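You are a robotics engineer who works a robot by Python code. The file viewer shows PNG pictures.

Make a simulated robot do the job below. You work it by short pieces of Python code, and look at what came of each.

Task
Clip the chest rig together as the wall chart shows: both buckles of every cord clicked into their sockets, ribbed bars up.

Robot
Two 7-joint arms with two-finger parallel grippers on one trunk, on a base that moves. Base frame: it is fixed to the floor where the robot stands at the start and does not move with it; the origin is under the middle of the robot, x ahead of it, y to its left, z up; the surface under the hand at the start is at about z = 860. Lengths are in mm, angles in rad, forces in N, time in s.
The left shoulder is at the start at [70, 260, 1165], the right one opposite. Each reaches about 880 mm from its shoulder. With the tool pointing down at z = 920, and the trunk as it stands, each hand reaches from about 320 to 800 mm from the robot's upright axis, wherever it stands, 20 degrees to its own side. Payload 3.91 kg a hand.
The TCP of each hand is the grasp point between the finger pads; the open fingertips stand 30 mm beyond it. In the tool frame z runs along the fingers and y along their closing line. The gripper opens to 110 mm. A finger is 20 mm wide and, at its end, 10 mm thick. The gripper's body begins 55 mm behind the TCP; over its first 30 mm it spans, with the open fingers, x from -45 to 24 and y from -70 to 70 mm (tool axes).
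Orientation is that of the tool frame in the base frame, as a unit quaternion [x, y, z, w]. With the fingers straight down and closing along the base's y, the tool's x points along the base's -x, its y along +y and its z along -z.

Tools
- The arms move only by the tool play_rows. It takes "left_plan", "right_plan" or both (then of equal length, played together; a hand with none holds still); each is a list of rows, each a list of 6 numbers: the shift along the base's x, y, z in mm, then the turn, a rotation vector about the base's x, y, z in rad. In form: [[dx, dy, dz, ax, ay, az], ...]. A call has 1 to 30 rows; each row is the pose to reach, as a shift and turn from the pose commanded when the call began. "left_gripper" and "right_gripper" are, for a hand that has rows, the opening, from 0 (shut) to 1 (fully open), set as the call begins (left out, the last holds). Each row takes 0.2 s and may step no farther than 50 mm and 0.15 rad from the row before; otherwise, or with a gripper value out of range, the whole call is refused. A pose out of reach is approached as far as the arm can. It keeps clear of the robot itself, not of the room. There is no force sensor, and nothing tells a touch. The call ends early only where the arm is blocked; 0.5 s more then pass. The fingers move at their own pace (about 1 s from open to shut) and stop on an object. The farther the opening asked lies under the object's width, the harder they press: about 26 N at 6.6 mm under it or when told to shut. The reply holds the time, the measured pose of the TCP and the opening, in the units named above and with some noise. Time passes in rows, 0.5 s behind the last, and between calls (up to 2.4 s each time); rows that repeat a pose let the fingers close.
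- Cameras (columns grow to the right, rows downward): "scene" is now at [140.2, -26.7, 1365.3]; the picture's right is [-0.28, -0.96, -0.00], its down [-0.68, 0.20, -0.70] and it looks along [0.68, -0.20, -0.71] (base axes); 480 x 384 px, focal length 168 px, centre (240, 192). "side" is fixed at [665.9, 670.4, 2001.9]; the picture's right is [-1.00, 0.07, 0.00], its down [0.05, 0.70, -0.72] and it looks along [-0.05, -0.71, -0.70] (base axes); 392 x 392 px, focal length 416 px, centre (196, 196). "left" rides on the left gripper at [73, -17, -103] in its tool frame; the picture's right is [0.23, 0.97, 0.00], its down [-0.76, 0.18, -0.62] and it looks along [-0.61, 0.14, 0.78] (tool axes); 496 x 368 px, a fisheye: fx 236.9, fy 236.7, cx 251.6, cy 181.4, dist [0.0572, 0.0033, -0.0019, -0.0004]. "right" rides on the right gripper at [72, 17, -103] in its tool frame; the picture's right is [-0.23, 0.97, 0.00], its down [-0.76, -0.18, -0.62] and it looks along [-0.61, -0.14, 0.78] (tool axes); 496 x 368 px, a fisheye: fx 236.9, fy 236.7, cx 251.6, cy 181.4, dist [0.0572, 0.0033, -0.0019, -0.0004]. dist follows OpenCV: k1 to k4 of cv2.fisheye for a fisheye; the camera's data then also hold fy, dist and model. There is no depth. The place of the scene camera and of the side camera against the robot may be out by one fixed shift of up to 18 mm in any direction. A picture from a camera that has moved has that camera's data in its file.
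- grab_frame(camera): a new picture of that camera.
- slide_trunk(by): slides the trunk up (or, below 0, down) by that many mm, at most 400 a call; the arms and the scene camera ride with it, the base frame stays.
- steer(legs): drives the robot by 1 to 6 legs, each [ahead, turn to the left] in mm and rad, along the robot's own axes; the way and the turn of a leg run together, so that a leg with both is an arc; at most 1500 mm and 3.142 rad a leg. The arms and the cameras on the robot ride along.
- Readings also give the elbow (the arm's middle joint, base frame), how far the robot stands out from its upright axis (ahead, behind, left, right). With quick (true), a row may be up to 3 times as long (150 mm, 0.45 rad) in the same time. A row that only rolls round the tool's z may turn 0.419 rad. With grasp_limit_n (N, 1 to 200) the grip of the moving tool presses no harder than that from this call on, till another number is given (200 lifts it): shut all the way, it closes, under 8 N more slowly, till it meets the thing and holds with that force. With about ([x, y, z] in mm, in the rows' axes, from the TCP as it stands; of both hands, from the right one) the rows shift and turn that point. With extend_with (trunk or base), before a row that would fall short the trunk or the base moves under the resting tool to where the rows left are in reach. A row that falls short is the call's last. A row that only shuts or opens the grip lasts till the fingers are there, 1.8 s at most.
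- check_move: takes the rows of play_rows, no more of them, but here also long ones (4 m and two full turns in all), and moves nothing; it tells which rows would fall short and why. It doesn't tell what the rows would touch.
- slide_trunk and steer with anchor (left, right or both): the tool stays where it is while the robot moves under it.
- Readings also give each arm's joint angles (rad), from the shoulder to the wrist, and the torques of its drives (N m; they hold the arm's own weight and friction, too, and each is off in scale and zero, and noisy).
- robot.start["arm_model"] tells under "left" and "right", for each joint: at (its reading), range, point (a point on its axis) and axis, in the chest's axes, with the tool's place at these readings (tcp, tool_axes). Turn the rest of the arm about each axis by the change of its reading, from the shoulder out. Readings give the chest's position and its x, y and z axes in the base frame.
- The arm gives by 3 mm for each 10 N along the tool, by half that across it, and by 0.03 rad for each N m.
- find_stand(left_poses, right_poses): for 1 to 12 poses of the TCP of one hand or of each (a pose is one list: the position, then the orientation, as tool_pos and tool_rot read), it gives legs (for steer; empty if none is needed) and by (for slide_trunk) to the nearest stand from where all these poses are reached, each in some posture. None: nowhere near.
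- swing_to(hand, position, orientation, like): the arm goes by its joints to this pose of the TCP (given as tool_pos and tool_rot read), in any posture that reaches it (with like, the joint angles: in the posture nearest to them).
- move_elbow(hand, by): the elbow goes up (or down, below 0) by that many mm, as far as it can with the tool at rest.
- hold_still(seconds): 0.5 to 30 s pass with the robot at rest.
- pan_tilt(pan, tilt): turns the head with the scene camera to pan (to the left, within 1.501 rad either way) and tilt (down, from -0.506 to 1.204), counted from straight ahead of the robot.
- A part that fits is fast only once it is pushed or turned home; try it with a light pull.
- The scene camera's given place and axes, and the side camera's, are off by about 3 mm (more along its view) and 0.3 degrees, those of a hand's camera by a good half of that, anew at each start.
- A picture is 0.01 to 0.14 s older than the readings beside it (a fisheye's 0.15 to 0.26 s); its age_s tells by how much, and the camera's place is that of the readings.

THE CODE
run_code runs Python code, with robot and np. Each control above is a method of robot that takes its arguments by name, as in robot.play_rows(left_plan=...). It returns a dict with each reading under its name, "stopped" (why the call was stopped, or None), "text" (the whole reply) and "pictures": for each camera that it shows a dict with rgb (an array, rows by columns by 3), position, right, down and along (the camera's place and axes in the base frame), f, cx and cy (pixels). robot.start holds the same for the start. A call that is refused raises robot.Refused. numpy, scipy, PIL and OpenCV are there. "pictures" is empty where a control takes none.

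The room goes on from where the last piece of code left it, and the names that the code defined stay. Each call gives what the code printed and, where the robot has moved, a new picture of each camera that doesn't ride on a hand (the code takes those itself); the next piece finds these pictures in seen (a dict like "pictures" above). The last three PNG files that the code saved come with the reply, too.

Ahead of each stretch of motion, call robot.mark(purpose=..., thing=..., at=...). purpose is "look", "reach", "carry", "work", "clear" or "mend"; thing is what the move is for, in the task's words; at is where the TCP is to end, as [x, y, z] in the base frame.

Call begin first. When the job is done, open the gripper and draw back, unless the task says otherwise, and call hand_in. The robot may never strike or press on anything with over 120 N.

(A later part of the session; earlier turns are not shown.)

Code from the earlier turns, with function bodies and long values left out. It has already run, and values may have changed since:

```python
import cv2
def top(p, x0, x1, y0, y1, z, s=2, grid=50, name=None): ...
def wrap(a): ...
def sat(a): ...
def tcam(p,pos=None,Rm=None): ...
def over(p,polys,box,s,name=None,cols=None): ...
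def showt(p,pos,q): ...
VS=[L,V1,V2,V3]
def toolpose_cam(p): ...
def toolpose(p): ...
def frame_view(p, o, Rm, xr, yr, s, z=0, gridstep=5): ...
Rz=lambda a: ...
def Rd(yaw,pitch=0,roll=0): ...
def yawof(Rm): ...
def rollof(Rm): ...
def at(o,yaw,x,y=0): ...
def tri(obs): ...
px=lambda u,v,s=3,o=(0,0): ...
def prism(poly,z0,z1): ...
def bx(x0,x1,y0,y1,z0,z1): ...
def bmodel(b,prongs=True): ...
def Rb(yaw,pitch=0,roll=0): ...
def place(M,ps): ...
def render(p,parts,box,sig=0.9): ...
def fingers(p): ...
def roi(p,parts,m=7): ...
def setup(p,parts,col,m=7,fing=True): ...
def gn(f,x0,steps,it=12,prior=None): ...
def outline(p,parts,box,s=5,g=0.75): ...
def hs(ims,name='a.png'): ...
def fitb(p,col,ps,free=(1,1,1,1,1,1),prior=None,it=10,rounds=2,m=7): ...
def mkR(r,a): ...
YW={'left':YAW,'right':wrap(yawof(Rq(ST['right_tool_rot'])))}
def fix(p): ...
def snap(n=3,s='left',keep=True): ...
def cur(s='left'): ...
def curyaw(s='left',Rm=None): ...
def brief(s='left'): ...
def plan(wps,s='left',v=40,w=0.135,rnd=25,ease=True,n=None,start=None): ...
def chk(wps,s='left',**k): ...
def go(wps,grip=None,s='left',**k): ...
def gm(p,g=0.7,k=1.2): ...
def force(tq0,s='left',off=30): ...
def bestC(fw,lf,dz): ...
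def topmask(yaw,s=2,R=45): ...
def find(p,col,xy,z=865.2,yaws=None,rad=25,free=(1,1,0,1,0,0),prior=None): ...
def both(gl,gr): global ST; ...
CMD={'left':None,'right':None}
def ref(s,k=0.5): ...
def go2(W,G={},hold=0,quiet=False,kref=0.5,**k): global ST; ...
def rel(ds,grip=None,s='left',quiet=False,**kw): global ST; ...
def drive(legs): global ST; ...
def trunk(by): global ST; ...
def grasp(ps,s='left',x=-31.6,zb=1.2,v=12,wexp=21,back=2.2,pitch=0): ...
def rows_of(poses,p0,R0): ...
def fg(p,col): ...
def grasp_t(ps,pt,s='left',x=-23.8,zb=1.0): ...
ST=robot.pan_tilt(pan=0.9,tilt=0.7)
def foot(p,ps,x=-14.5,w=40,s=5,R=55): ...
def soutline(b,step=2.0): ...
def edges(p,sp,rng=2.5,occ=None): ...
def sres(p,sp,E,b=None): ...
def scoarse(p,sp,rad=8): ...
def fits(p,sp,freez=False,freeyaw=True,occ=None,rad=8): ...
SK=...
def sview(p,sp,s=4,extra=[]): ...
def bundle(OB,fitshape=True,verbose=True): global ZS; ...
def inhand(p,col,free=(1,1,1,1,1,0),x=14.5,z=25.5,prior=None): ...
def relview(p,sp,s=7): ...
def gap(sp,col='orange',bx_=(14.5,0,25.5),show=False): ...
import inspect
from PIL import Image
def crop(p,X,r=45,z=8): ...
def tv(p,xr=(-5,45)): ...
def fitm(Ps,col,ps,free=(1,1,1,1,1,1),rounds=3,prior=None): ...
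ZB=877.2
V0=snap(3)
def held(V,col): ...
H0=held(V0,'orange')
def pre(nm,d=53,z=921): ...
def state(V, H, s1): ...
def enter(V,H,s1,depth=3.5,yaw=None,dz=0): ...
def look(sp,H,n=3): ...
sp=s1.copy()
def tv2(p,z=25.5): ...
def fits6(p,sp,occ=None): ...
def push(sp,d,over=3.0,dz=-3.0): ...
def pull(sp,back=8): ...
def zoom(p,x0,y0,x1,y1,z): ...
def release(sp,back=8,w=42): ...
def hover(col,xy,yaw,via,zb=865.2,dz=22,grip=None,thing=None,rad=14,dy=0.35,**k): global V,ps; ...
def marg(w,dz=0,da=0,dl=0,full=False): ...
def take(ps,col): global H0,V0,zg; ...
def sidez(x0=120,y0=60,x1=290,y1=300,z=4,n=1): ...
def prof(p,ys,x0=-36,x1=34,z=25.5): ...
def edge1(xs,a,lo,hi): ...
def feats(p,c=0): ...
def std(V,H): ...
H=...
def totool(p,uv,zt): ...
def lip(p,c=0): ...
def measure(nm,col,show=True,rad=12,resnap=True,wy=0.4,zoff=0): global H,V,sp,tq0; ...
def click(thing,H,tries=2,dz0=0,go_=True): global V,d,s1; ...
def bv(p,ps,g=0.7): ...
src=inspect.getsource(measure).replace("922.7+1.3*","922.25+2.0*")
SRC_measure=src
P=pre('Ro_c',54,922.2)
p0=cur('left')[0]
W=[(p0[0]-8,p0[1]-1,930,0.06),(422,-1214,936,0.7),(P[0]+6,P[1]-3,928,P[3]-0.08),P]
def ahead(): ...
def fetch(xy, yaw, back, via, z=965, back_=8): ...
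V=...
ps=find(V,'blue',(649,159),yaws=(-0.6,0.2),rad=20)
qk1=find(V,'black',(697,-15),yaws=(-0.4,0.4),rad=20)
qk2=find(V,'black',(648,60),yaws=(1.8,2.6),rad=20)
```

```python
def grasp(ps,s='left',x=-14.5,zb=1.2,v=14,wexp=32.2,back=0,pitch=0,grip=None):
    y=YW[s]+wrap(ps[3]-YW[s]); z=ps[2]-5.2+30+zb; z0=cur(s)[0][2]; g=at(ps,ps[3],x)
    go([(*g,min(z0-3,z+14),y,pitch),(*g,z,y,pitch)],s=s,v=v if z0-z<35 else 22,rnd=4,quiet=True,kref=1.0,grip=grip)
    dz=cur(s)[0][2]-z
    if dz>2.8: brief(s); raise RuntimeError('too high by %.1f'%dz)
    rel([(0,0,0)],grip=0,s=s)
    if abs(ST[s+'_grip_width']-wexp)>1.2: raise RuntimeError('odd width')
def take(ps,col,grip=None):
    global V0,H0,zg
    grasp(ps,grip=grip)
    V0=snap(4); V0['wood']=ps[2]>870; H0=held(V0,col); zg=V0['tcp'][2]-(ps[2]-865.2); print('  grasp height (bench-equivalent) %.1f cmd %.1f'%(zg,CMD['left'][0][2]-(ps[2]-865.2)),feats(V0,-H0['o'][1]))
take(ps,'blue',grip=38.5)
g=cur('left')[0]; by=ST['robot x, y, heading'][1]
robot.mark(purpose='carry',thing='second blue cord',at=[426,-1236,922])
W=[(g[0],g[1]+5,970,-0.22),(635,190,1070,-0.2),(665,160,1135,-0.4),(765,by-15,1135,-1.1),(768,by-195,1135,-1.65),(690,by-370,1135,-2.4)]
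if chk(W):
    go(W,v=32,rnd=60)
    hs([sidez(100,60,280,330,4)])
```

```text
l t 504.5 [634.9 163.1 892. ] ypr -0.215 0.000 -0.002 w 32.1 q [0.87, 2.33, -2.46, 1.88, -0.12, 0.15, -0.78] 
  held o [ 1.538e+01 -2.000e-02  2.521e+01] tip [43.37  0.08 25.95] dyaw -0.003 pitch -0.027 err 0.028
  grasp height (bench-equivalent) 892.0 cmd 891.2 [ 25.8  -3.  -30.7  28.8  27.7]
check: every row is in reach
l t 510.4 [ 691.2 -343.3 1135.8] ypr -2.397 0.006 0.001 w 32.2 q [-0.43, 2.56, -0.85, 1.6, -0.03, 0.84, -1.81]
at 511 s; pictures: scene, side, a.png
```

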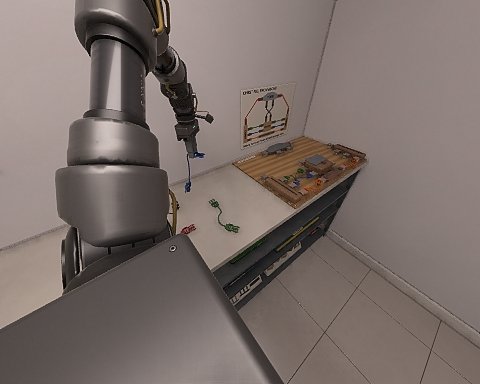

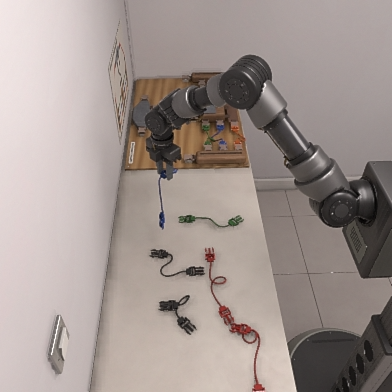

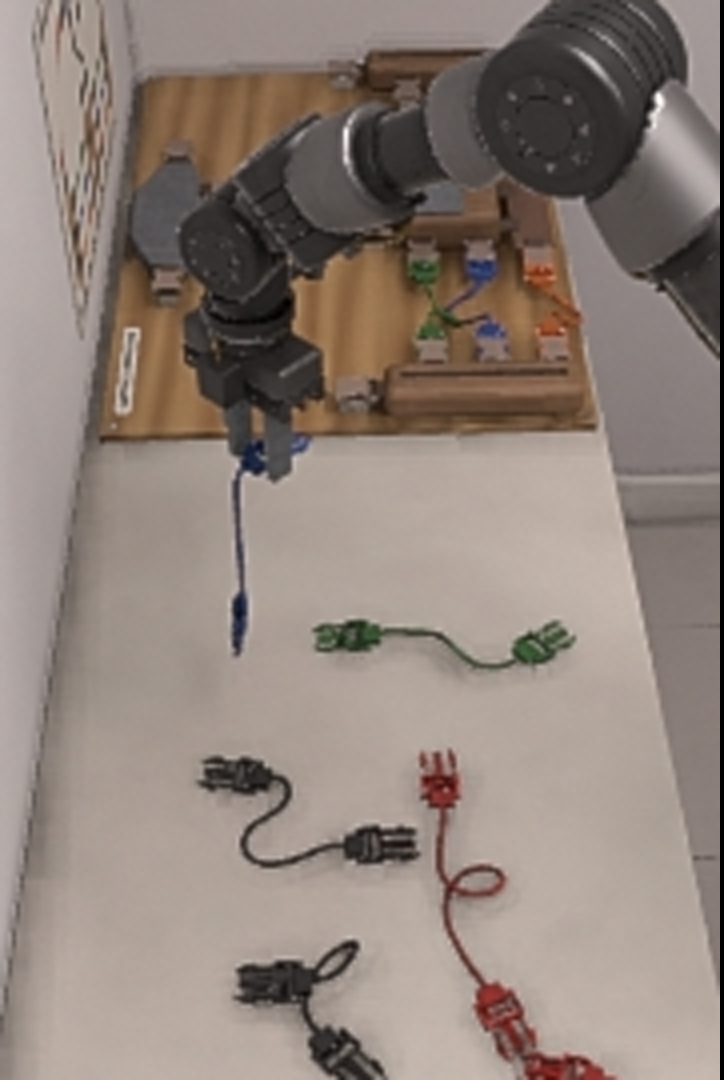

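```python
drive([[852,-0.003]]); brief()
SK['Rb_s']=(424.5,-1292.5,-1.602); SK['Rg_s']=(490.4,-1294.7,-1.602); SK['Rb_c']=(428.6,-1144.5,1.538); SK['Rg_c']=(495.4,-1146.5,1.538)
P=pre('Rb_s',55,922.4); print(P)
W=[(635,-1226,1120,-2.55),(576,-1230,1086,-2.6),(511,-1228,1034,-2.5),(438,-1229,968,-2.0),(P[0]+1,P[1]+3,932,P[3]-0.05),P]
if chk(W+[(*at(P,P[3],45),920,P[3])]):
    go(W,v=30,rnd=50)
    ok=measure('Rb_s','blue'); print(ok)
    if ok: click('blue cord buckle into the right strap socket',H)
```

```text
base [-13.0, -819.1, -1.595] 
l t 518.0 [  671.6 -1194.6  1135.7] ypr -2.402 -0.001 0.001 w 32.2 q [-0.43, 2.56, -0.85, 1.6, -0.03, 0.84, -1.81] 
(np.float64(426.21592353765703), np.float64(-1237.5267737310887), 922.4, np.float64(-1.6019999999999999))
check: every row is in reach
l t 522.1 [  425.9 -1237.6   923.4] ypr -1.600 -0.003 -0.001 w 32.2 q [-0.9, 2.32, 0.15, 2.07, -0.61, 0.03, -0.64] 
  held o [ 1.487e+01 -1.000e-02  2.611e+01] tip [42.85 -0.29 27.13] dyaw 0.010 pitch -0.036 err 0.039
  feats [ 28.7  -3.3 -30.6  32.   27.3]
 socket [  422.548 -1291.255   897.686    -1.595] free z 900.0 e 0.13 n 37 tcp [  425.9 -1237.6   923.4] cmd [  426.2 -1237.5   922.4] goal 921.5 tip [-10.6   2.1   1.1]
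True
  tip in socket [-10.59   2.08   1.06] dyaw -0.009
  tip in socket [-2.27  0.25 -1.55] face at -30.3 tcp z 920.9 cmd 921.3 pitch -0.007 sz 897.6 F [ 3.2 -0.7  1.5] e 0.17
  lip 29.5 slide 2.0
  tip in socket [-0.04 -0.22  0.13] face at -28.0 tcp z 922.4 cmd 923.3 pitch -0.003 sz 897.6 F [-0.1 -0.7  2.5] e 0.28
  tip in socket [29.3   0.18 -2.09] face at 1.3 tcp z 920.3 cmd 920.2 pitch -0.013 sz 897.4 F [9.5 0.7 2.2] e 0.16
  tip in socket [29.27  0.14 -1.93] face at 1.3 tcp z 920.0 cmd 920.2 pitch 0.000 sz 897.5 F [-3.9 -2.2  3.4] e 0.12
HOLDS
at 527 s; pictures: scene, side, b.png, a.png
```

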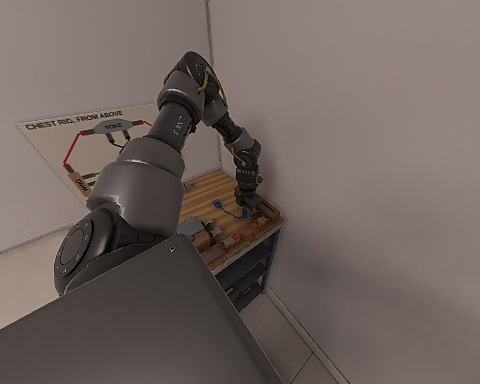

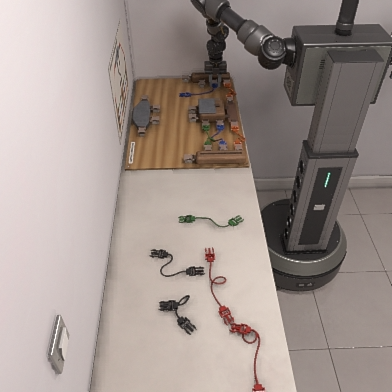

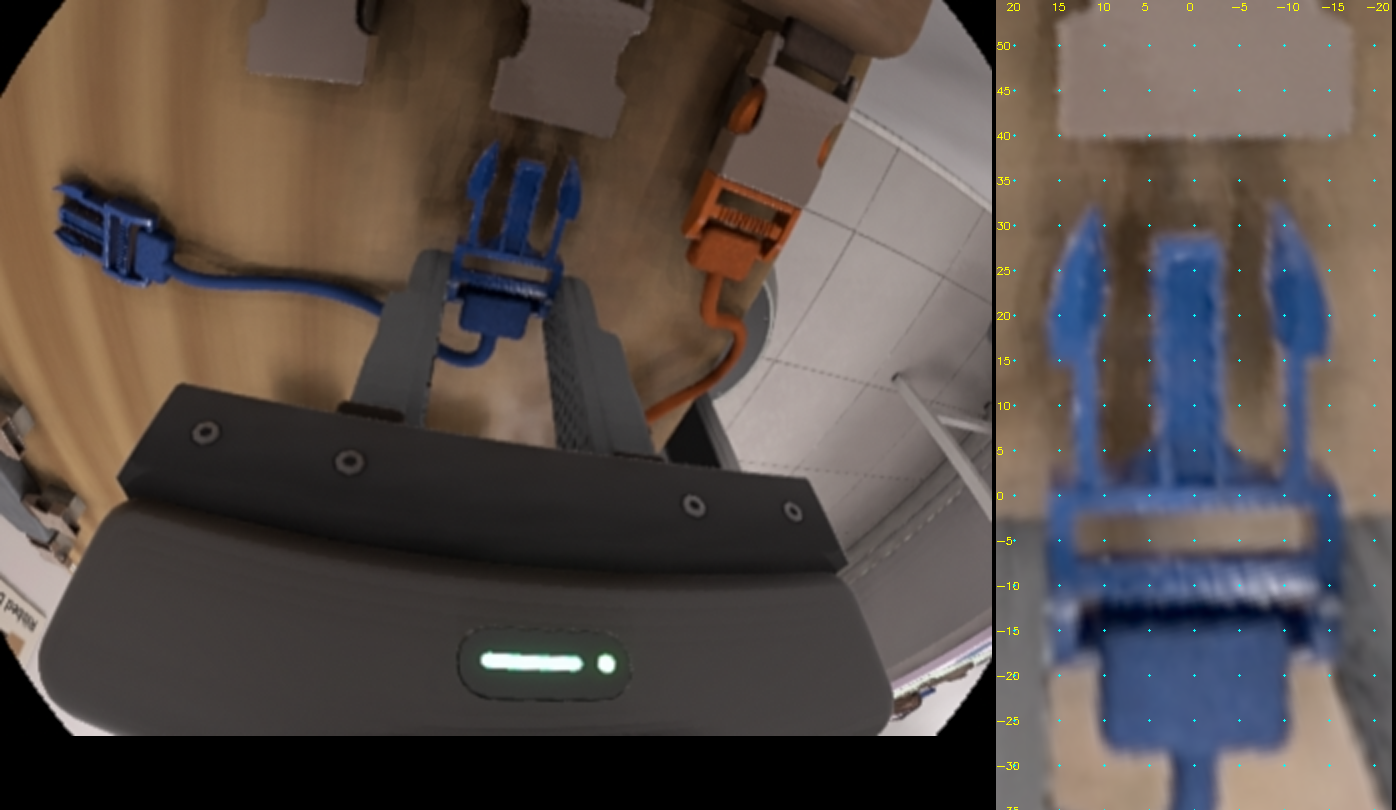

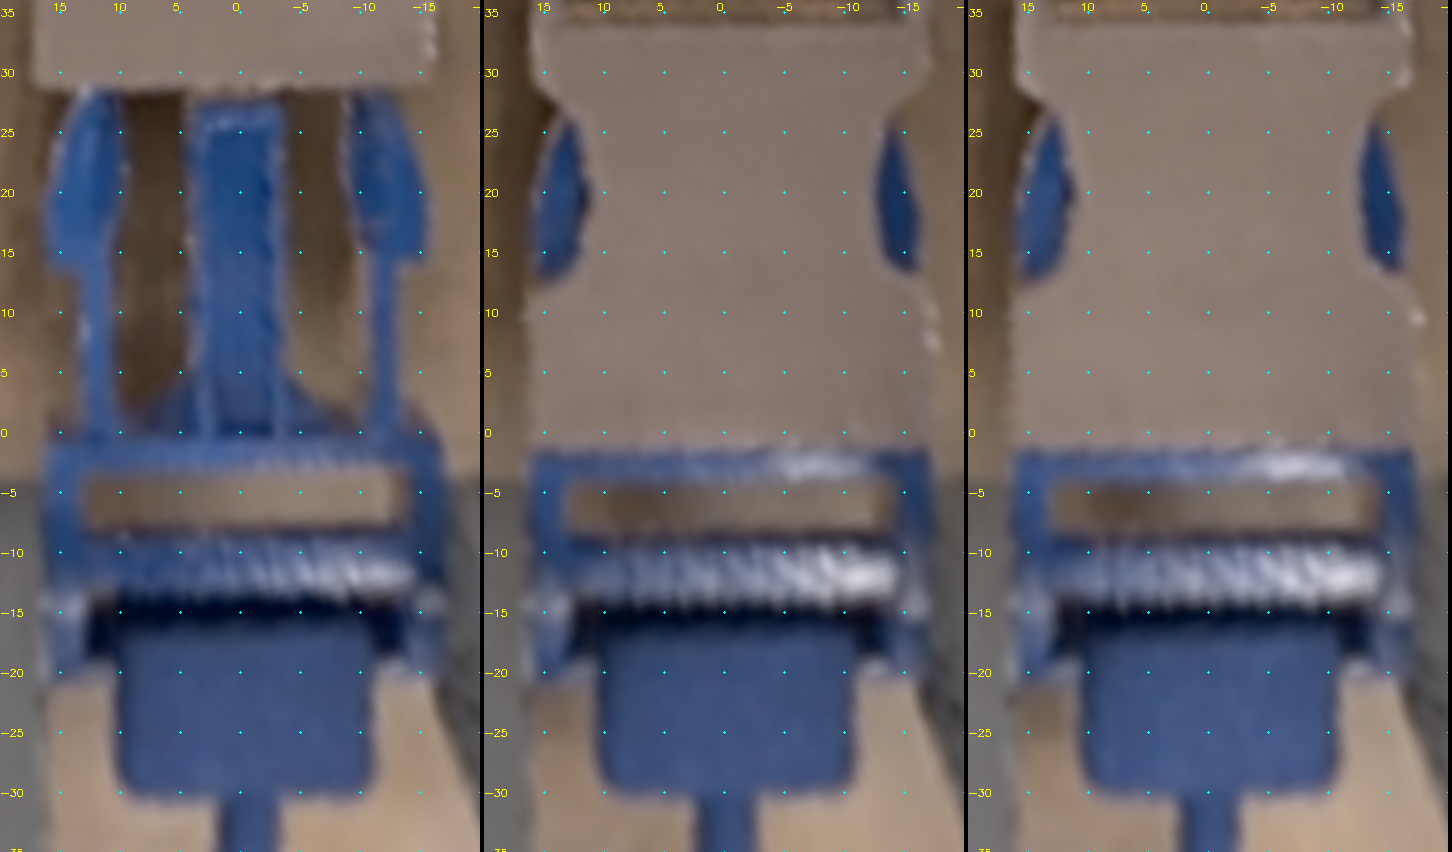

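```python
SRC_measure=SRC_measure.replace("922.25+2.0*","922.35+0.8*"); exec(SRC_measure)
q=find(V,'blue',(585,-1225),z=ZB,yaws=(-0.8,0.7),rad=35)
g=at(q,q[3],-14.5)
p0=release(sp,back=7)
hover('blue',q[:2],q[3],[(p0[0],p0[1]+4,950,YW['left']),(g[0]-25,g[1]-5,955,q[3]-0.3)],zb=ZB,rnd=25,thing='other buckle of the blue cord')
```

```text
fit [580.031, -1225.084, 877.2, -0.19, 0.0, 0.0] err 0.048
l t 531.1 [  565.  -1224.7   924.5] ypr -0.188 0.001 -0.002 w 42.2 q [-0.74, 2.02, 0.06, 1.78, -0.8, 0.18, 0.31] 
fit [581.894, -1227.595, 877.2, -0.108, 0.0, 0.0] err 0.028
  6dof [581.174, -1227.656, 875.146, -0.111, -0.034, 0.047] 0.026
at 531 s; pictures: scene, side, a.png
```

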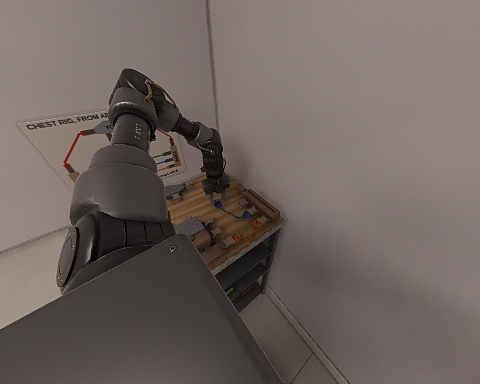

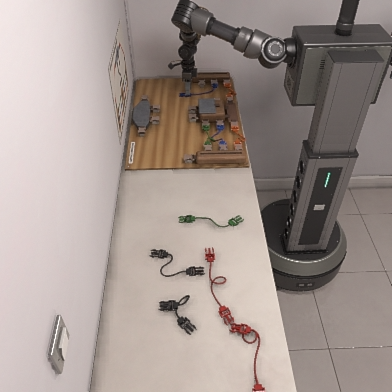

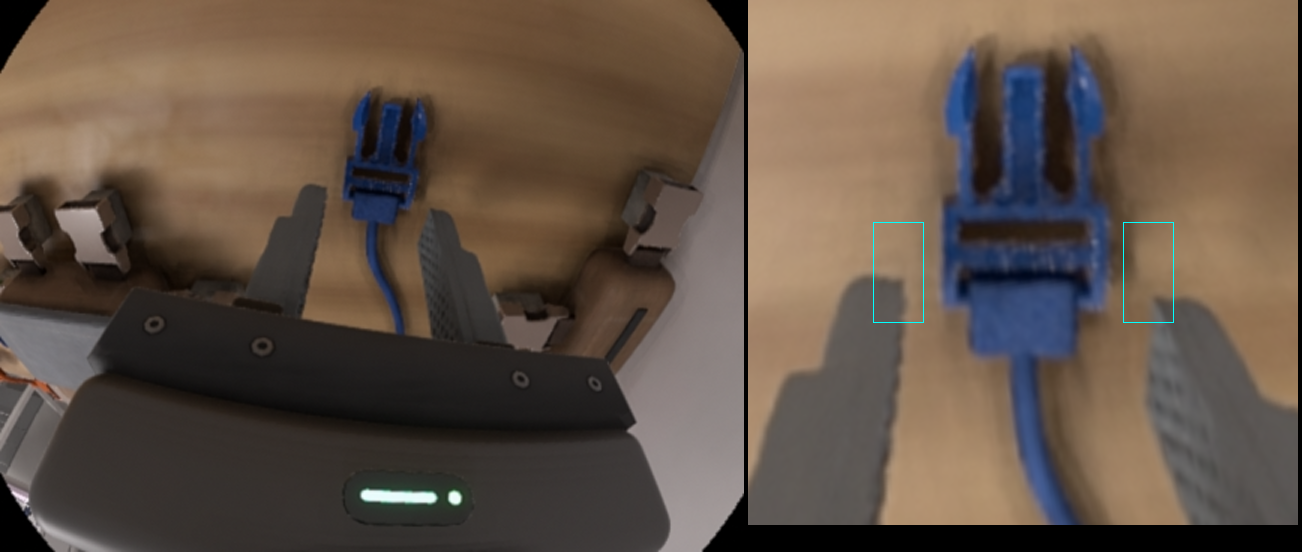

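```python
Vr1=V
take(ps,'blue')
P=pre('Rb_c',54,922.2); print(P)
robot.mark(purpose='carry',thing='other buckle of the blue cord',at=list(P[:3]))
p0=cur('left')[0]
W=[(p0[0]-8,p0[1]+1,930,-0.08),(494,-1212,936,0.7),(P[0]+6,P[1]-3,928,P[3]-0.08),P]
if chk(W):
    go(W,rnd=20,v=30)
    if measure('Rb_c','blue'): click('blue cord buckle into the pouch socket',H)
```

```text
l t 532.8 [  566.  -1227.9   903.3] ypr -0.106 0.002 -0.004 w 31.9 q [-0.84, 2.02, 0.1, 1.74, -0.76, 0.17, 0.39] 
  held o [13.43  0.19 25.97] tip [41.41  0.06 26.99] dyaw 0.005 pitch -0.037 err 0.036
  grasp height (bench-equivalent) 891.3 cmd 891.2 [ 26.1  -4.8 -32.4  30.9  27.6]
(np.float64(426.82931581728377), np.float64(-1198.4709614285782), 922.2, np.float64(1.538))
check: every row is in reach
l t 536.2 [  427.1 -1198.2   921.8] ypr 1.535 -0.001 0.002 w 31.9 q [-0.91, 2.09, 0.34, 2.19, -0.88, -0.08, 2.47] 
  held o [13.8   0.28 25.8 ] tip [41.75  0.7  27.3 ] dyaw -0.015 pitch -0.054 err 0.029
  feats [ 27.2  -4.7 -32.3  31.9  27.6]
 socket [  426.31  -1143.688   897.172     1.549] free z 896.6 e 0.21 n 37 tcp [  427.1 -1198.2   921.8] cmd [  426.8 -1198.5   922.2] goal 922.3 tip [-12.7  -3.4   0.1]
  tip in socket [-12.66  -3.42   0.06] dyaw 0.022
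  tip in socket [1.19 2.48 0.61] face at -26.8 tcp z 921.7 cmd 922.1 pitch -0.003 sz 896.5 F [ 1.2  1.1 -0.4] e 0.12
  tip in socket [28.76 -0.31 -3.86] face at 0.8 tcp z 920.7 cmd 919.9 pitch -0.012 sz 899.5 F [9.5 2.3 0.1] e 0.14
  tip in socket [28.89 -0.29 -3.68] face at 0.9 tcp z 920.5 cmd 919.9 pitch 0.000 sz 899.7 F [-4.7  0.9 -3.3] e 0.14
HOLDS
at 540 s; pictures: scene, side, b.png, a.png
```

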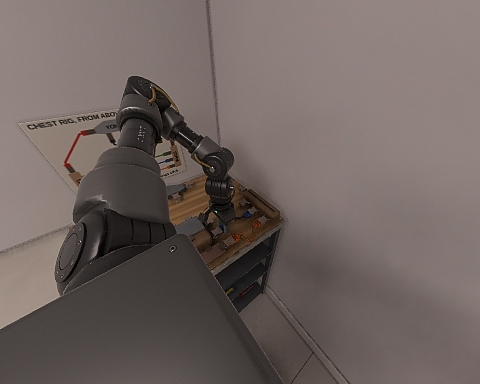

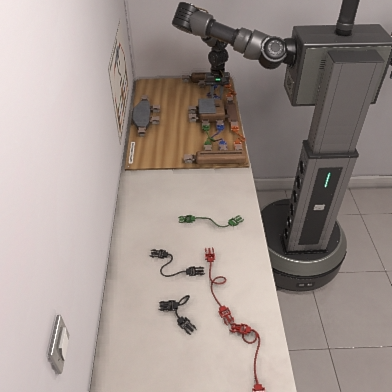

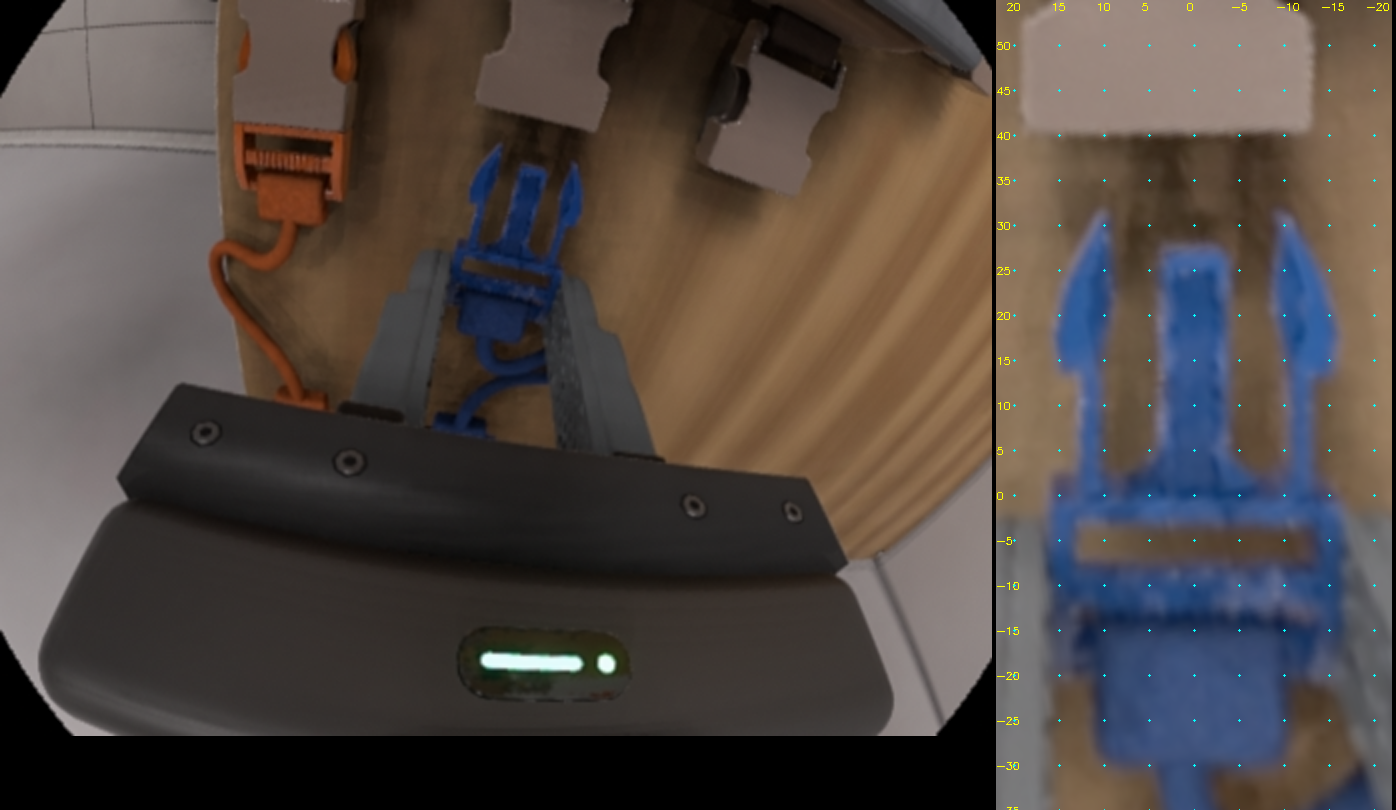

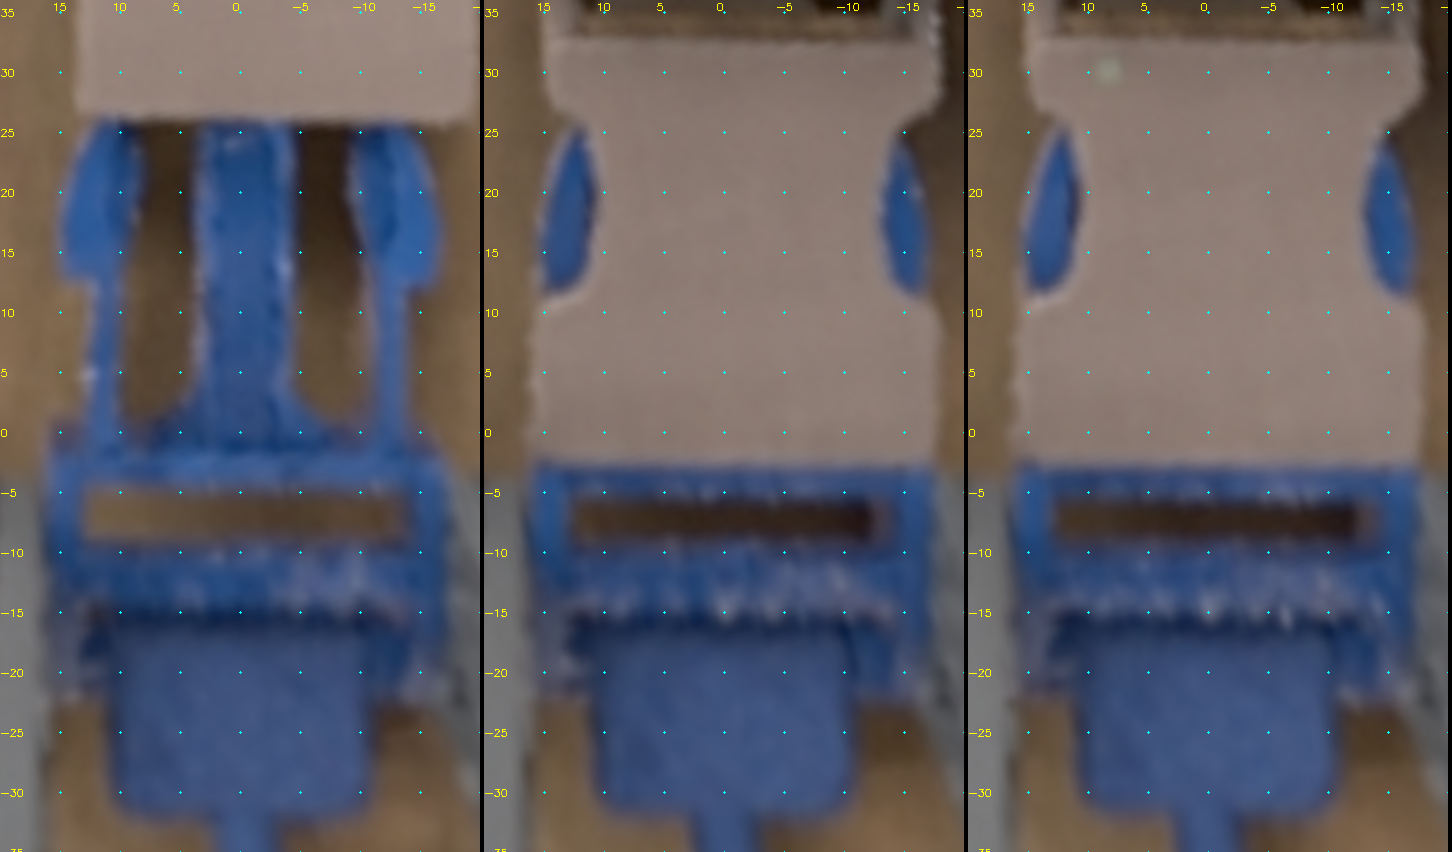

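```python
q=find(VS[108],'green',(621,-372),yaws=(-0.4,0.4),rad=20)
if fetch(q[:2],q[3],335,[(560,-1190,990,1.0),(660,-1000,985,0.5),(660,-800,975,0.1)],z=950):
    V=snap(3); ps=find(V,'green',q[:2],yaws=(q[3]-0.3,q[3]+0.3),rad=15)
    hs([cv2.resize(np.clip(V['rgb'],0,255).astype(np.uint8),None,fx=1.5,fy=1.5,interpolation=cv2.INTER_CUBIC),foot(V,ps)])
```

```text
fit [620.458, -370.259, 865.2, -0.039, 0.0, 0.0] err 0.085
check: every row is in reach
l t 544.6 [ 597.1 -703.9  948.7] ypr -0.038 0.002 0.005 w 42.4 q [0.75, 2.47, -2.27, 2.03, -0.23, 0.16, -0.6] 
base [-8.2, -488.1, -1.599] 
l t 547.0 [ 607.8 -371.5  949.3] ypr -0.039 0.002 0.002 w 42.4 q [0.75, 2.47, -2.27, 2.03, -0.23, 0.16, -0.59] 
fit [622.506, -372.372, 865.2, -0.008, 0.0, 0.0] err 0.013
at 547 s; pictures: scene, side, a.png
```

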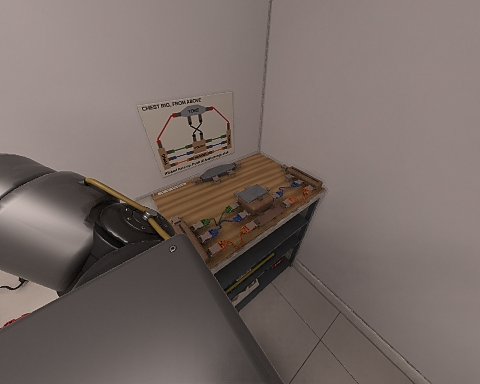

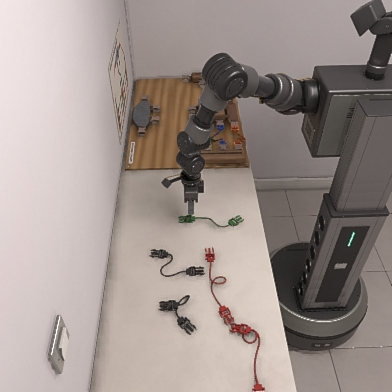

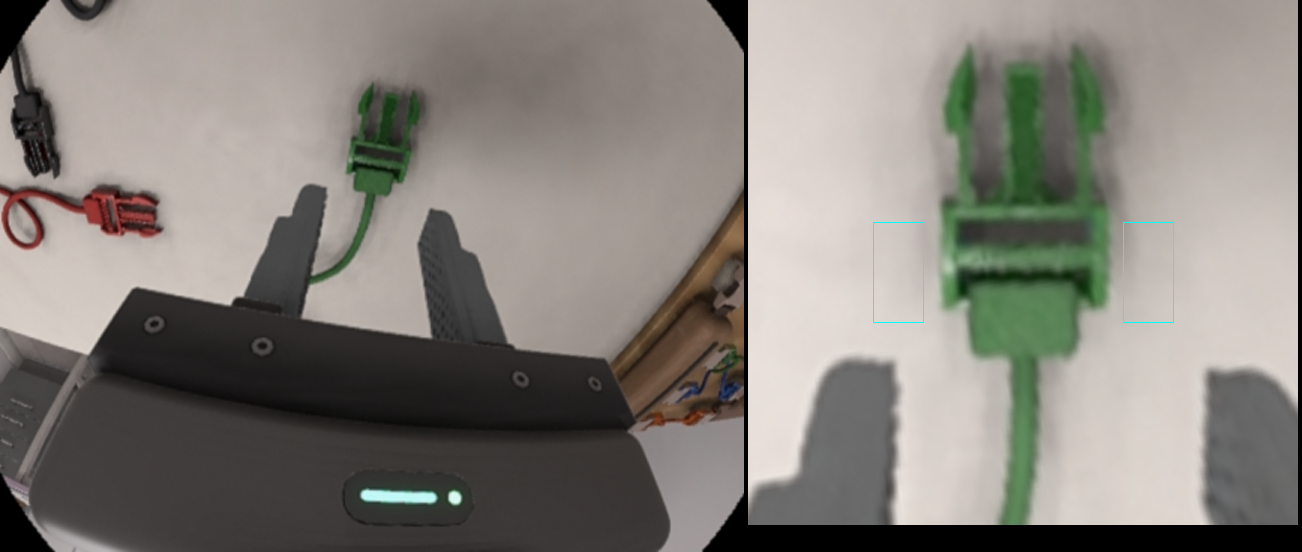

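```python
take(ps,'green')
g=cur('left')[0]; by=ST['robot x, y, heading'][1]
robot.mark(purpose='carry',thing='second green cord',at=[492,-1238,922])
W=[(g[0],g[1],970,0),(615,-365,1070,-0.1),(655,-385,1130,-0.4),(748,by-25,1130,-1.1),(748,by-195,1130,-1.65),(678,by-360,1130,-2.4)]
if chk(W):
    go(W,v=32,rnd=60)
    drive([[333,0.0]]); brief()
    SK['Rg_s']=(489,-1293.5,-1.601); SK['Rg_c']=(493.5,-1146,1.54)
    P=pre('Rg_s',55,922.4); print(P)
    W=[(640,-1230,1080,-2.6),(573,-1229,1027,-2.5),(504,-1230,963,-2.0),(P[0]+1,P[1]+3,932,P[3]-0.05),P]
    if chk(W+[(*at(P,P[3],45),920,P[3])]):
        go(W,v=30,rnd=50)
        ok=measure('Rg_s','green'); print(ok)
        if ok: click('green cord buckle into the right strap socket',H)
```

```text
l t 549.3 [ 608.1 -371.1  892.1] ypr -0.006 0.002 0.004 w 32.3 q [0.9, 2.37, -2.4, 1.97, -0.22, 0.08, -0.57] 
  held o [14.72  0.32 26.6 ] tip [42.71  0.35 27.16] dyaw -0.001 pitch -0.020 err 0.024
  grasp height (bench-equivalent) 892.1 cmd 891.2 [ 25.8  -3.  -30.8  28.8  27.8]
check: every row is in reach
l t 555.0 [ 677.4 -847.3 1128.9] ypr -2.404 0.006 0.003 w 32.4 q [-0.42, 2.56, -0.88, 1.64, -0.0, 0.81, -1.82] 
base [-17.6, -817.5, -1.599] 
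l t 557.2 [  666.9 -1182.2  1128.3] ypr -2.405 -0.005 0.005 w 32.4 q [-0.42, 2.57, -0.88, 1.64, -0.0, 0.81, -1.82] 
(np.float64(490.66094946258863), np.float64(-1238.525085294448), 922.4, np.float64(-1.601))
check: every row is in reach
l t 561.0 [  490.4 -1236.1   921.9] ypr -1.603 -0.003 0.001 w 32.4 q [-0.83, 2.25, 0.0, 1.94, -0.56, 0.14, -0.82] 
  held o [14.32  0.08 27.19] tip [42.3  -0.24 28.38] dyaw 0.012 pitch -0.043 err 0.048
  feats [ 28.7  -2.9 -30.6  31.6  27.7]
 socket [  488.864 -1296.134   897.506    -1.598] free z 897.7 e 0.17 n 33 tcp [  490.4 -1236.1   921.9] cmd [  490.7 -1238.5   922.4] goal 922.4 tip [-16.6  -0.1  -0.2]
True
  tip in socket [-16.57  -0.1   -0.23] dyaw -0.009
  tip in socket [ 0.41  1.16 -0.06] face at -27.6 tcp z 922.8 cmd 922.6 pitch -0.005 sz 898.1 F [1.2 0.4 2.9] e 0.19
  tip in socket [29.9   0.37 -1.04] face at 1.9 tcp z 920.3 cmd 919.6 pitch -0.010 sz 896.4 F [12.2  3.  -1. ] e 0.10
  tip in socket [30.04  0.23 -0.14] face at 2.0 tcp z 920.1 cmd 919.6 pitch 0.006 sz 896.0 F [-4.7 -1.4  0.3] e 0.11
HOLDS
at 565 s; pictures: scene, side, b.png, a.png
```

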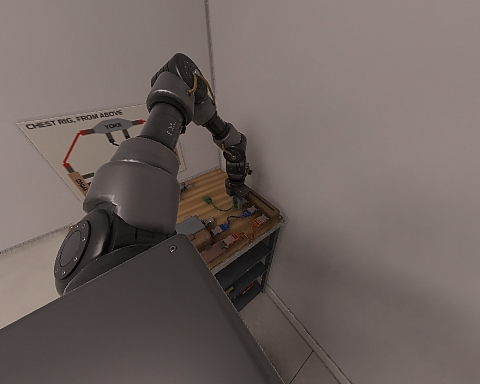

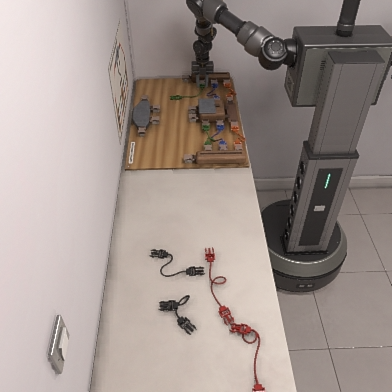

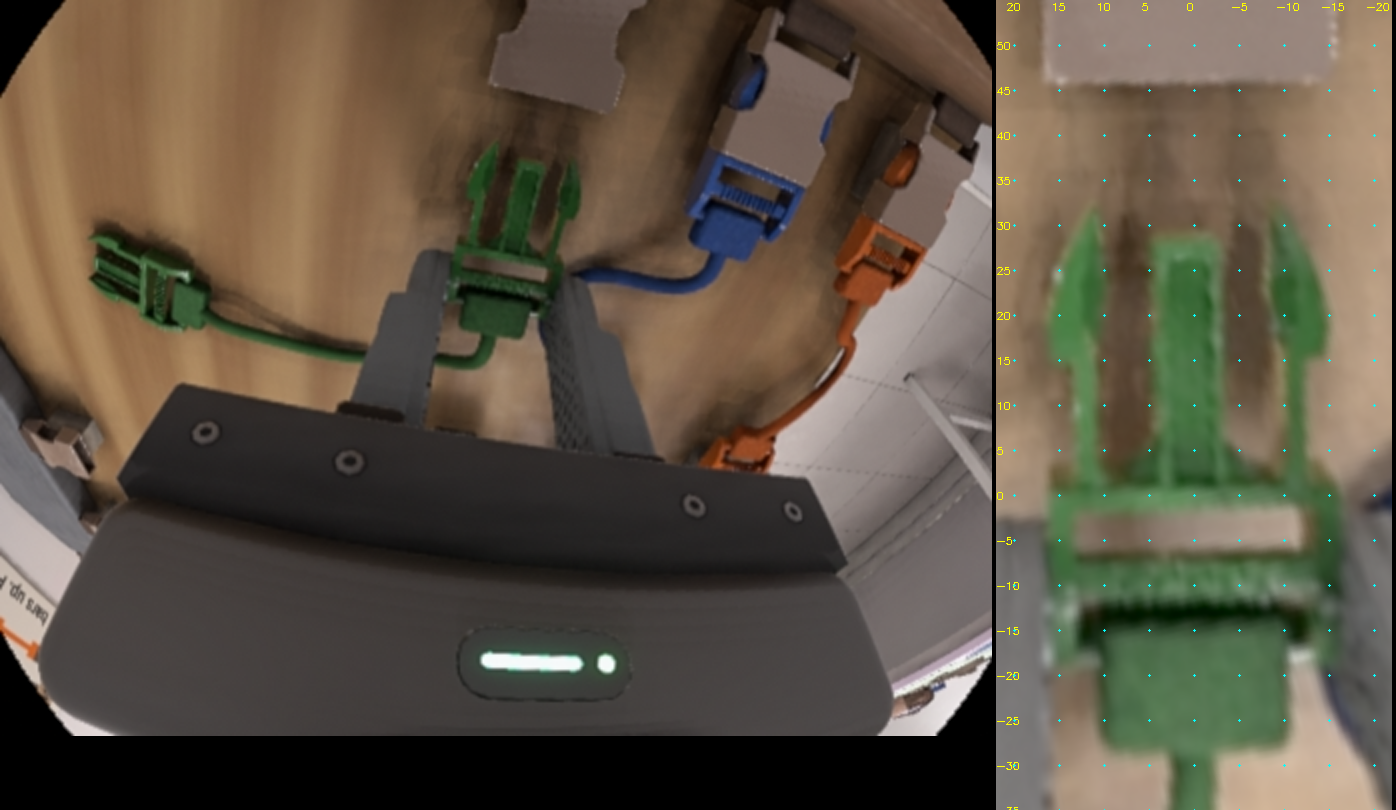

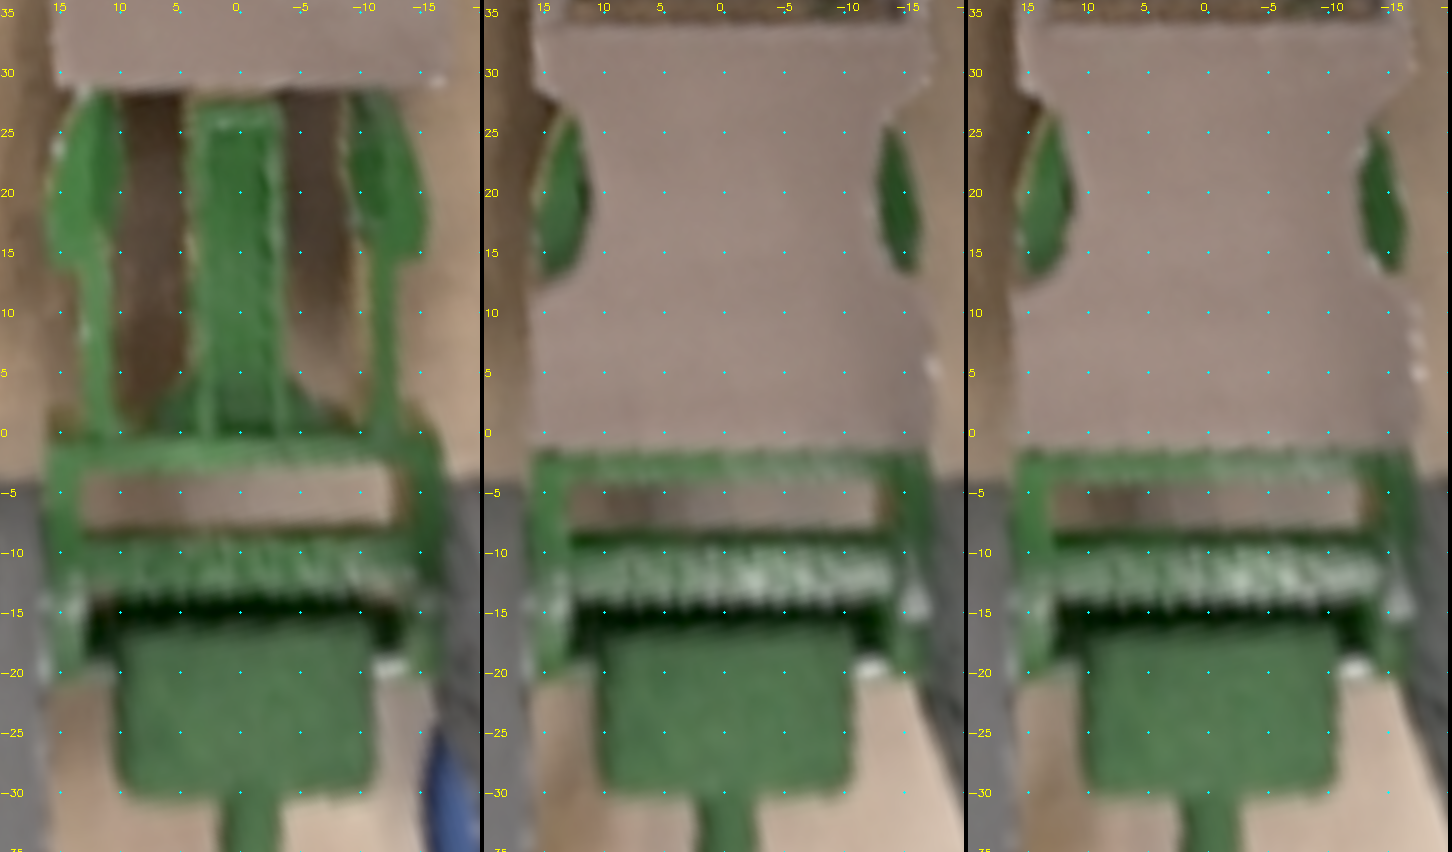

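```python
Vy1=VS[-4]
q=find(Vy1,'green',(625,-1210),z=ZB,yaws=(-0.8,0.7),rad=35)
g=at(q,q[3],-14.5)
p0=release(sp,back=7)
hover('green',q[:2],q[3],[(p0[0],p0[1]+4,950,YW['left']),(g[0]-25,g[1]-5,955,q[3]-0.3)],zb=ZB,rnd=25,thing='other buckle of the green cord',rad=18)
```

```text
fit [634.352, -1205.866, 877.2, -0.333, 0.0, 0.0] err 0.064
l t 568.2 [  620.9 -1199.    926.2] ypr -0.334 -0.001 0.002 w 41.7 q [-0.61, 1.96, -0.11, 1.66, -0.79, 0.26, -0.0] 
fit [629.432, -1203.701, 877.2, -0.064, 0.0, 0.0] err 0.025
  6dof [630.0, -1203.694, 878.546, -0.07, -0.008, 0.094] 0.023
at 568 s; pictures: scene, side, a.png
```

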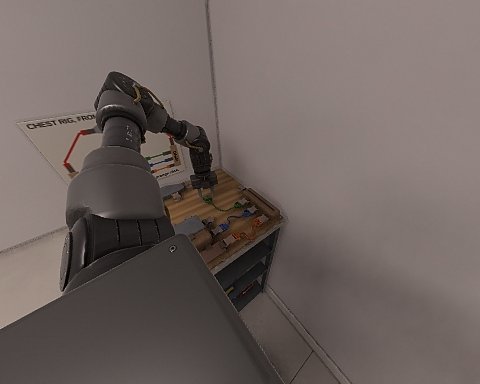

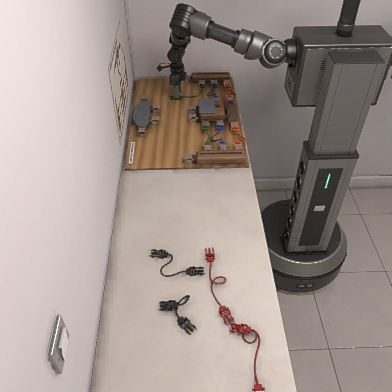

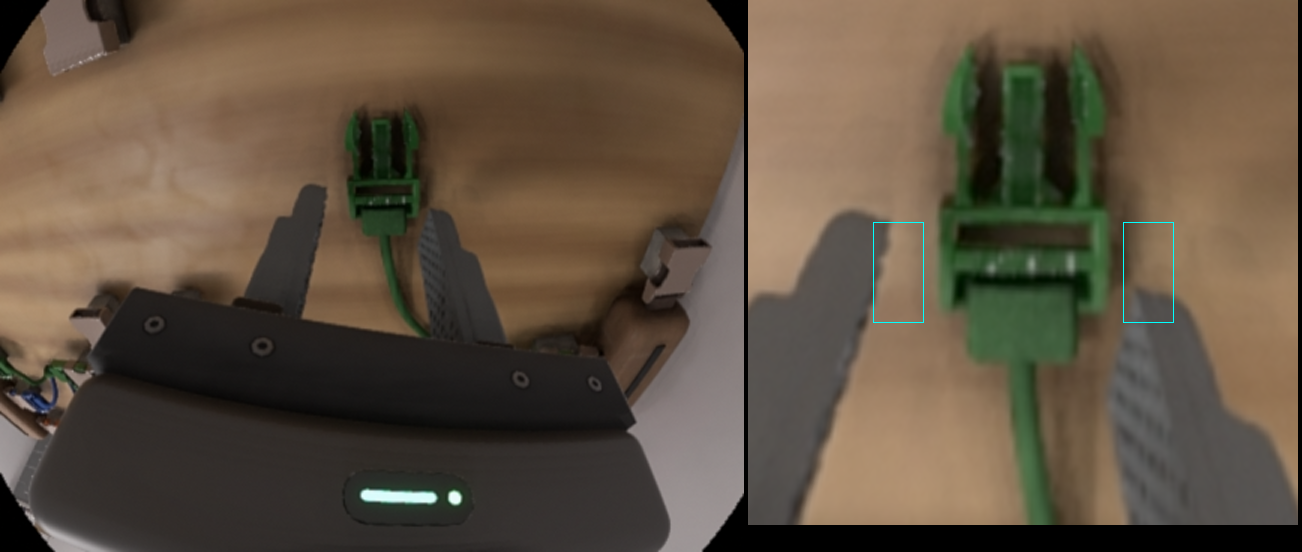

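```python
Vr2=V
take(ps,'green')
P=pre('Rg_c',54,922.2); print(P)
robot.mark(purpose='carry',thing='other buckle of the green cord',at=list(P[:3]))
p0=cur('left')[0]
W=[(p0[0]-8,p0[1]-1,930,-0.03),(552,-1208,936,0.7),(P[0]+6,P[1]-3,928,P[3]-0.08),P]
if chk(W):
    go(W,rnd=20,v=30)
    if measure('Rg_c','green'): click('green cord buckle into the pouch socket',H)
```

```text
l t 570.2 [  615.2 -1202.3   902.2] ypr -0.065 -0.001 0.001 w 32.1 q [-0.73, 1.94, 0.0, 1.64, -0.79, 0.22, 0.27] 
  held o [14.15  0.28 25.69] tip [42.13  0.2  26.71] dyaw 0.003 pitch -0.037 err 0.045
  grasp height (bench-equivalent) 890.2 cmd 891.2 [ 26.8  -4.2 -31.9  31.   27.7]
(np.float64(491.83726120954685), np.float64(-1199.974394852696), 922.2, np.float64(1.54))
check: every row is in reach
l t 573.4 [  491.7 -1201.6   922.9] ypr 1.540 -0.001 -0.004 w 32.2 q [-0.8, 1.94, 0.28, 2.02, -0.96, 0.01, 2.22] 
  held o [14.58  0.11 25.09] tip [42.48  1.01 27.39] dyaw -0.032 pitch -0.082 err 0.046
  feats [ 28.   -4.1 -31.6  32.1  27.5]
 socket [  494.199 -1149.176   897.899     1.552] free z 898.5 e 0.15 n 37 tcp [  491.7 -1201.6   922.9] cmd [  491.8 -1200.    922.2] goal 922.2 tip [-10.1   0.1   0.4]
  tip in socket [-10.08   0.09   0.44] dyaw 0.037
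  tip in socket [ 0.63  0.49 -1.65] face at -27.4 tcp z 922.0 cmd 921.8 pitch 0.004 sz 899.3 F [-0.9 -0.7 -1.5] e 0.21
  tip in socket [28.59  0.1  -3.75] face at 0.6 tcp z 920.1 cmd 919.6 pitch -0.005 sz 899.2 F [10.3  2.4  1.7] e 0.09
  tip in socket [28.95  0.52 -2.43] face at 1.0 tcp z 920.0 cmd 919.6 pitch 0.009 sz 898.3 F [-6.  -1.8  0.3] e 0.16
HOLDS
at 577 s; pictures: scene, side, b.png, a.png
```

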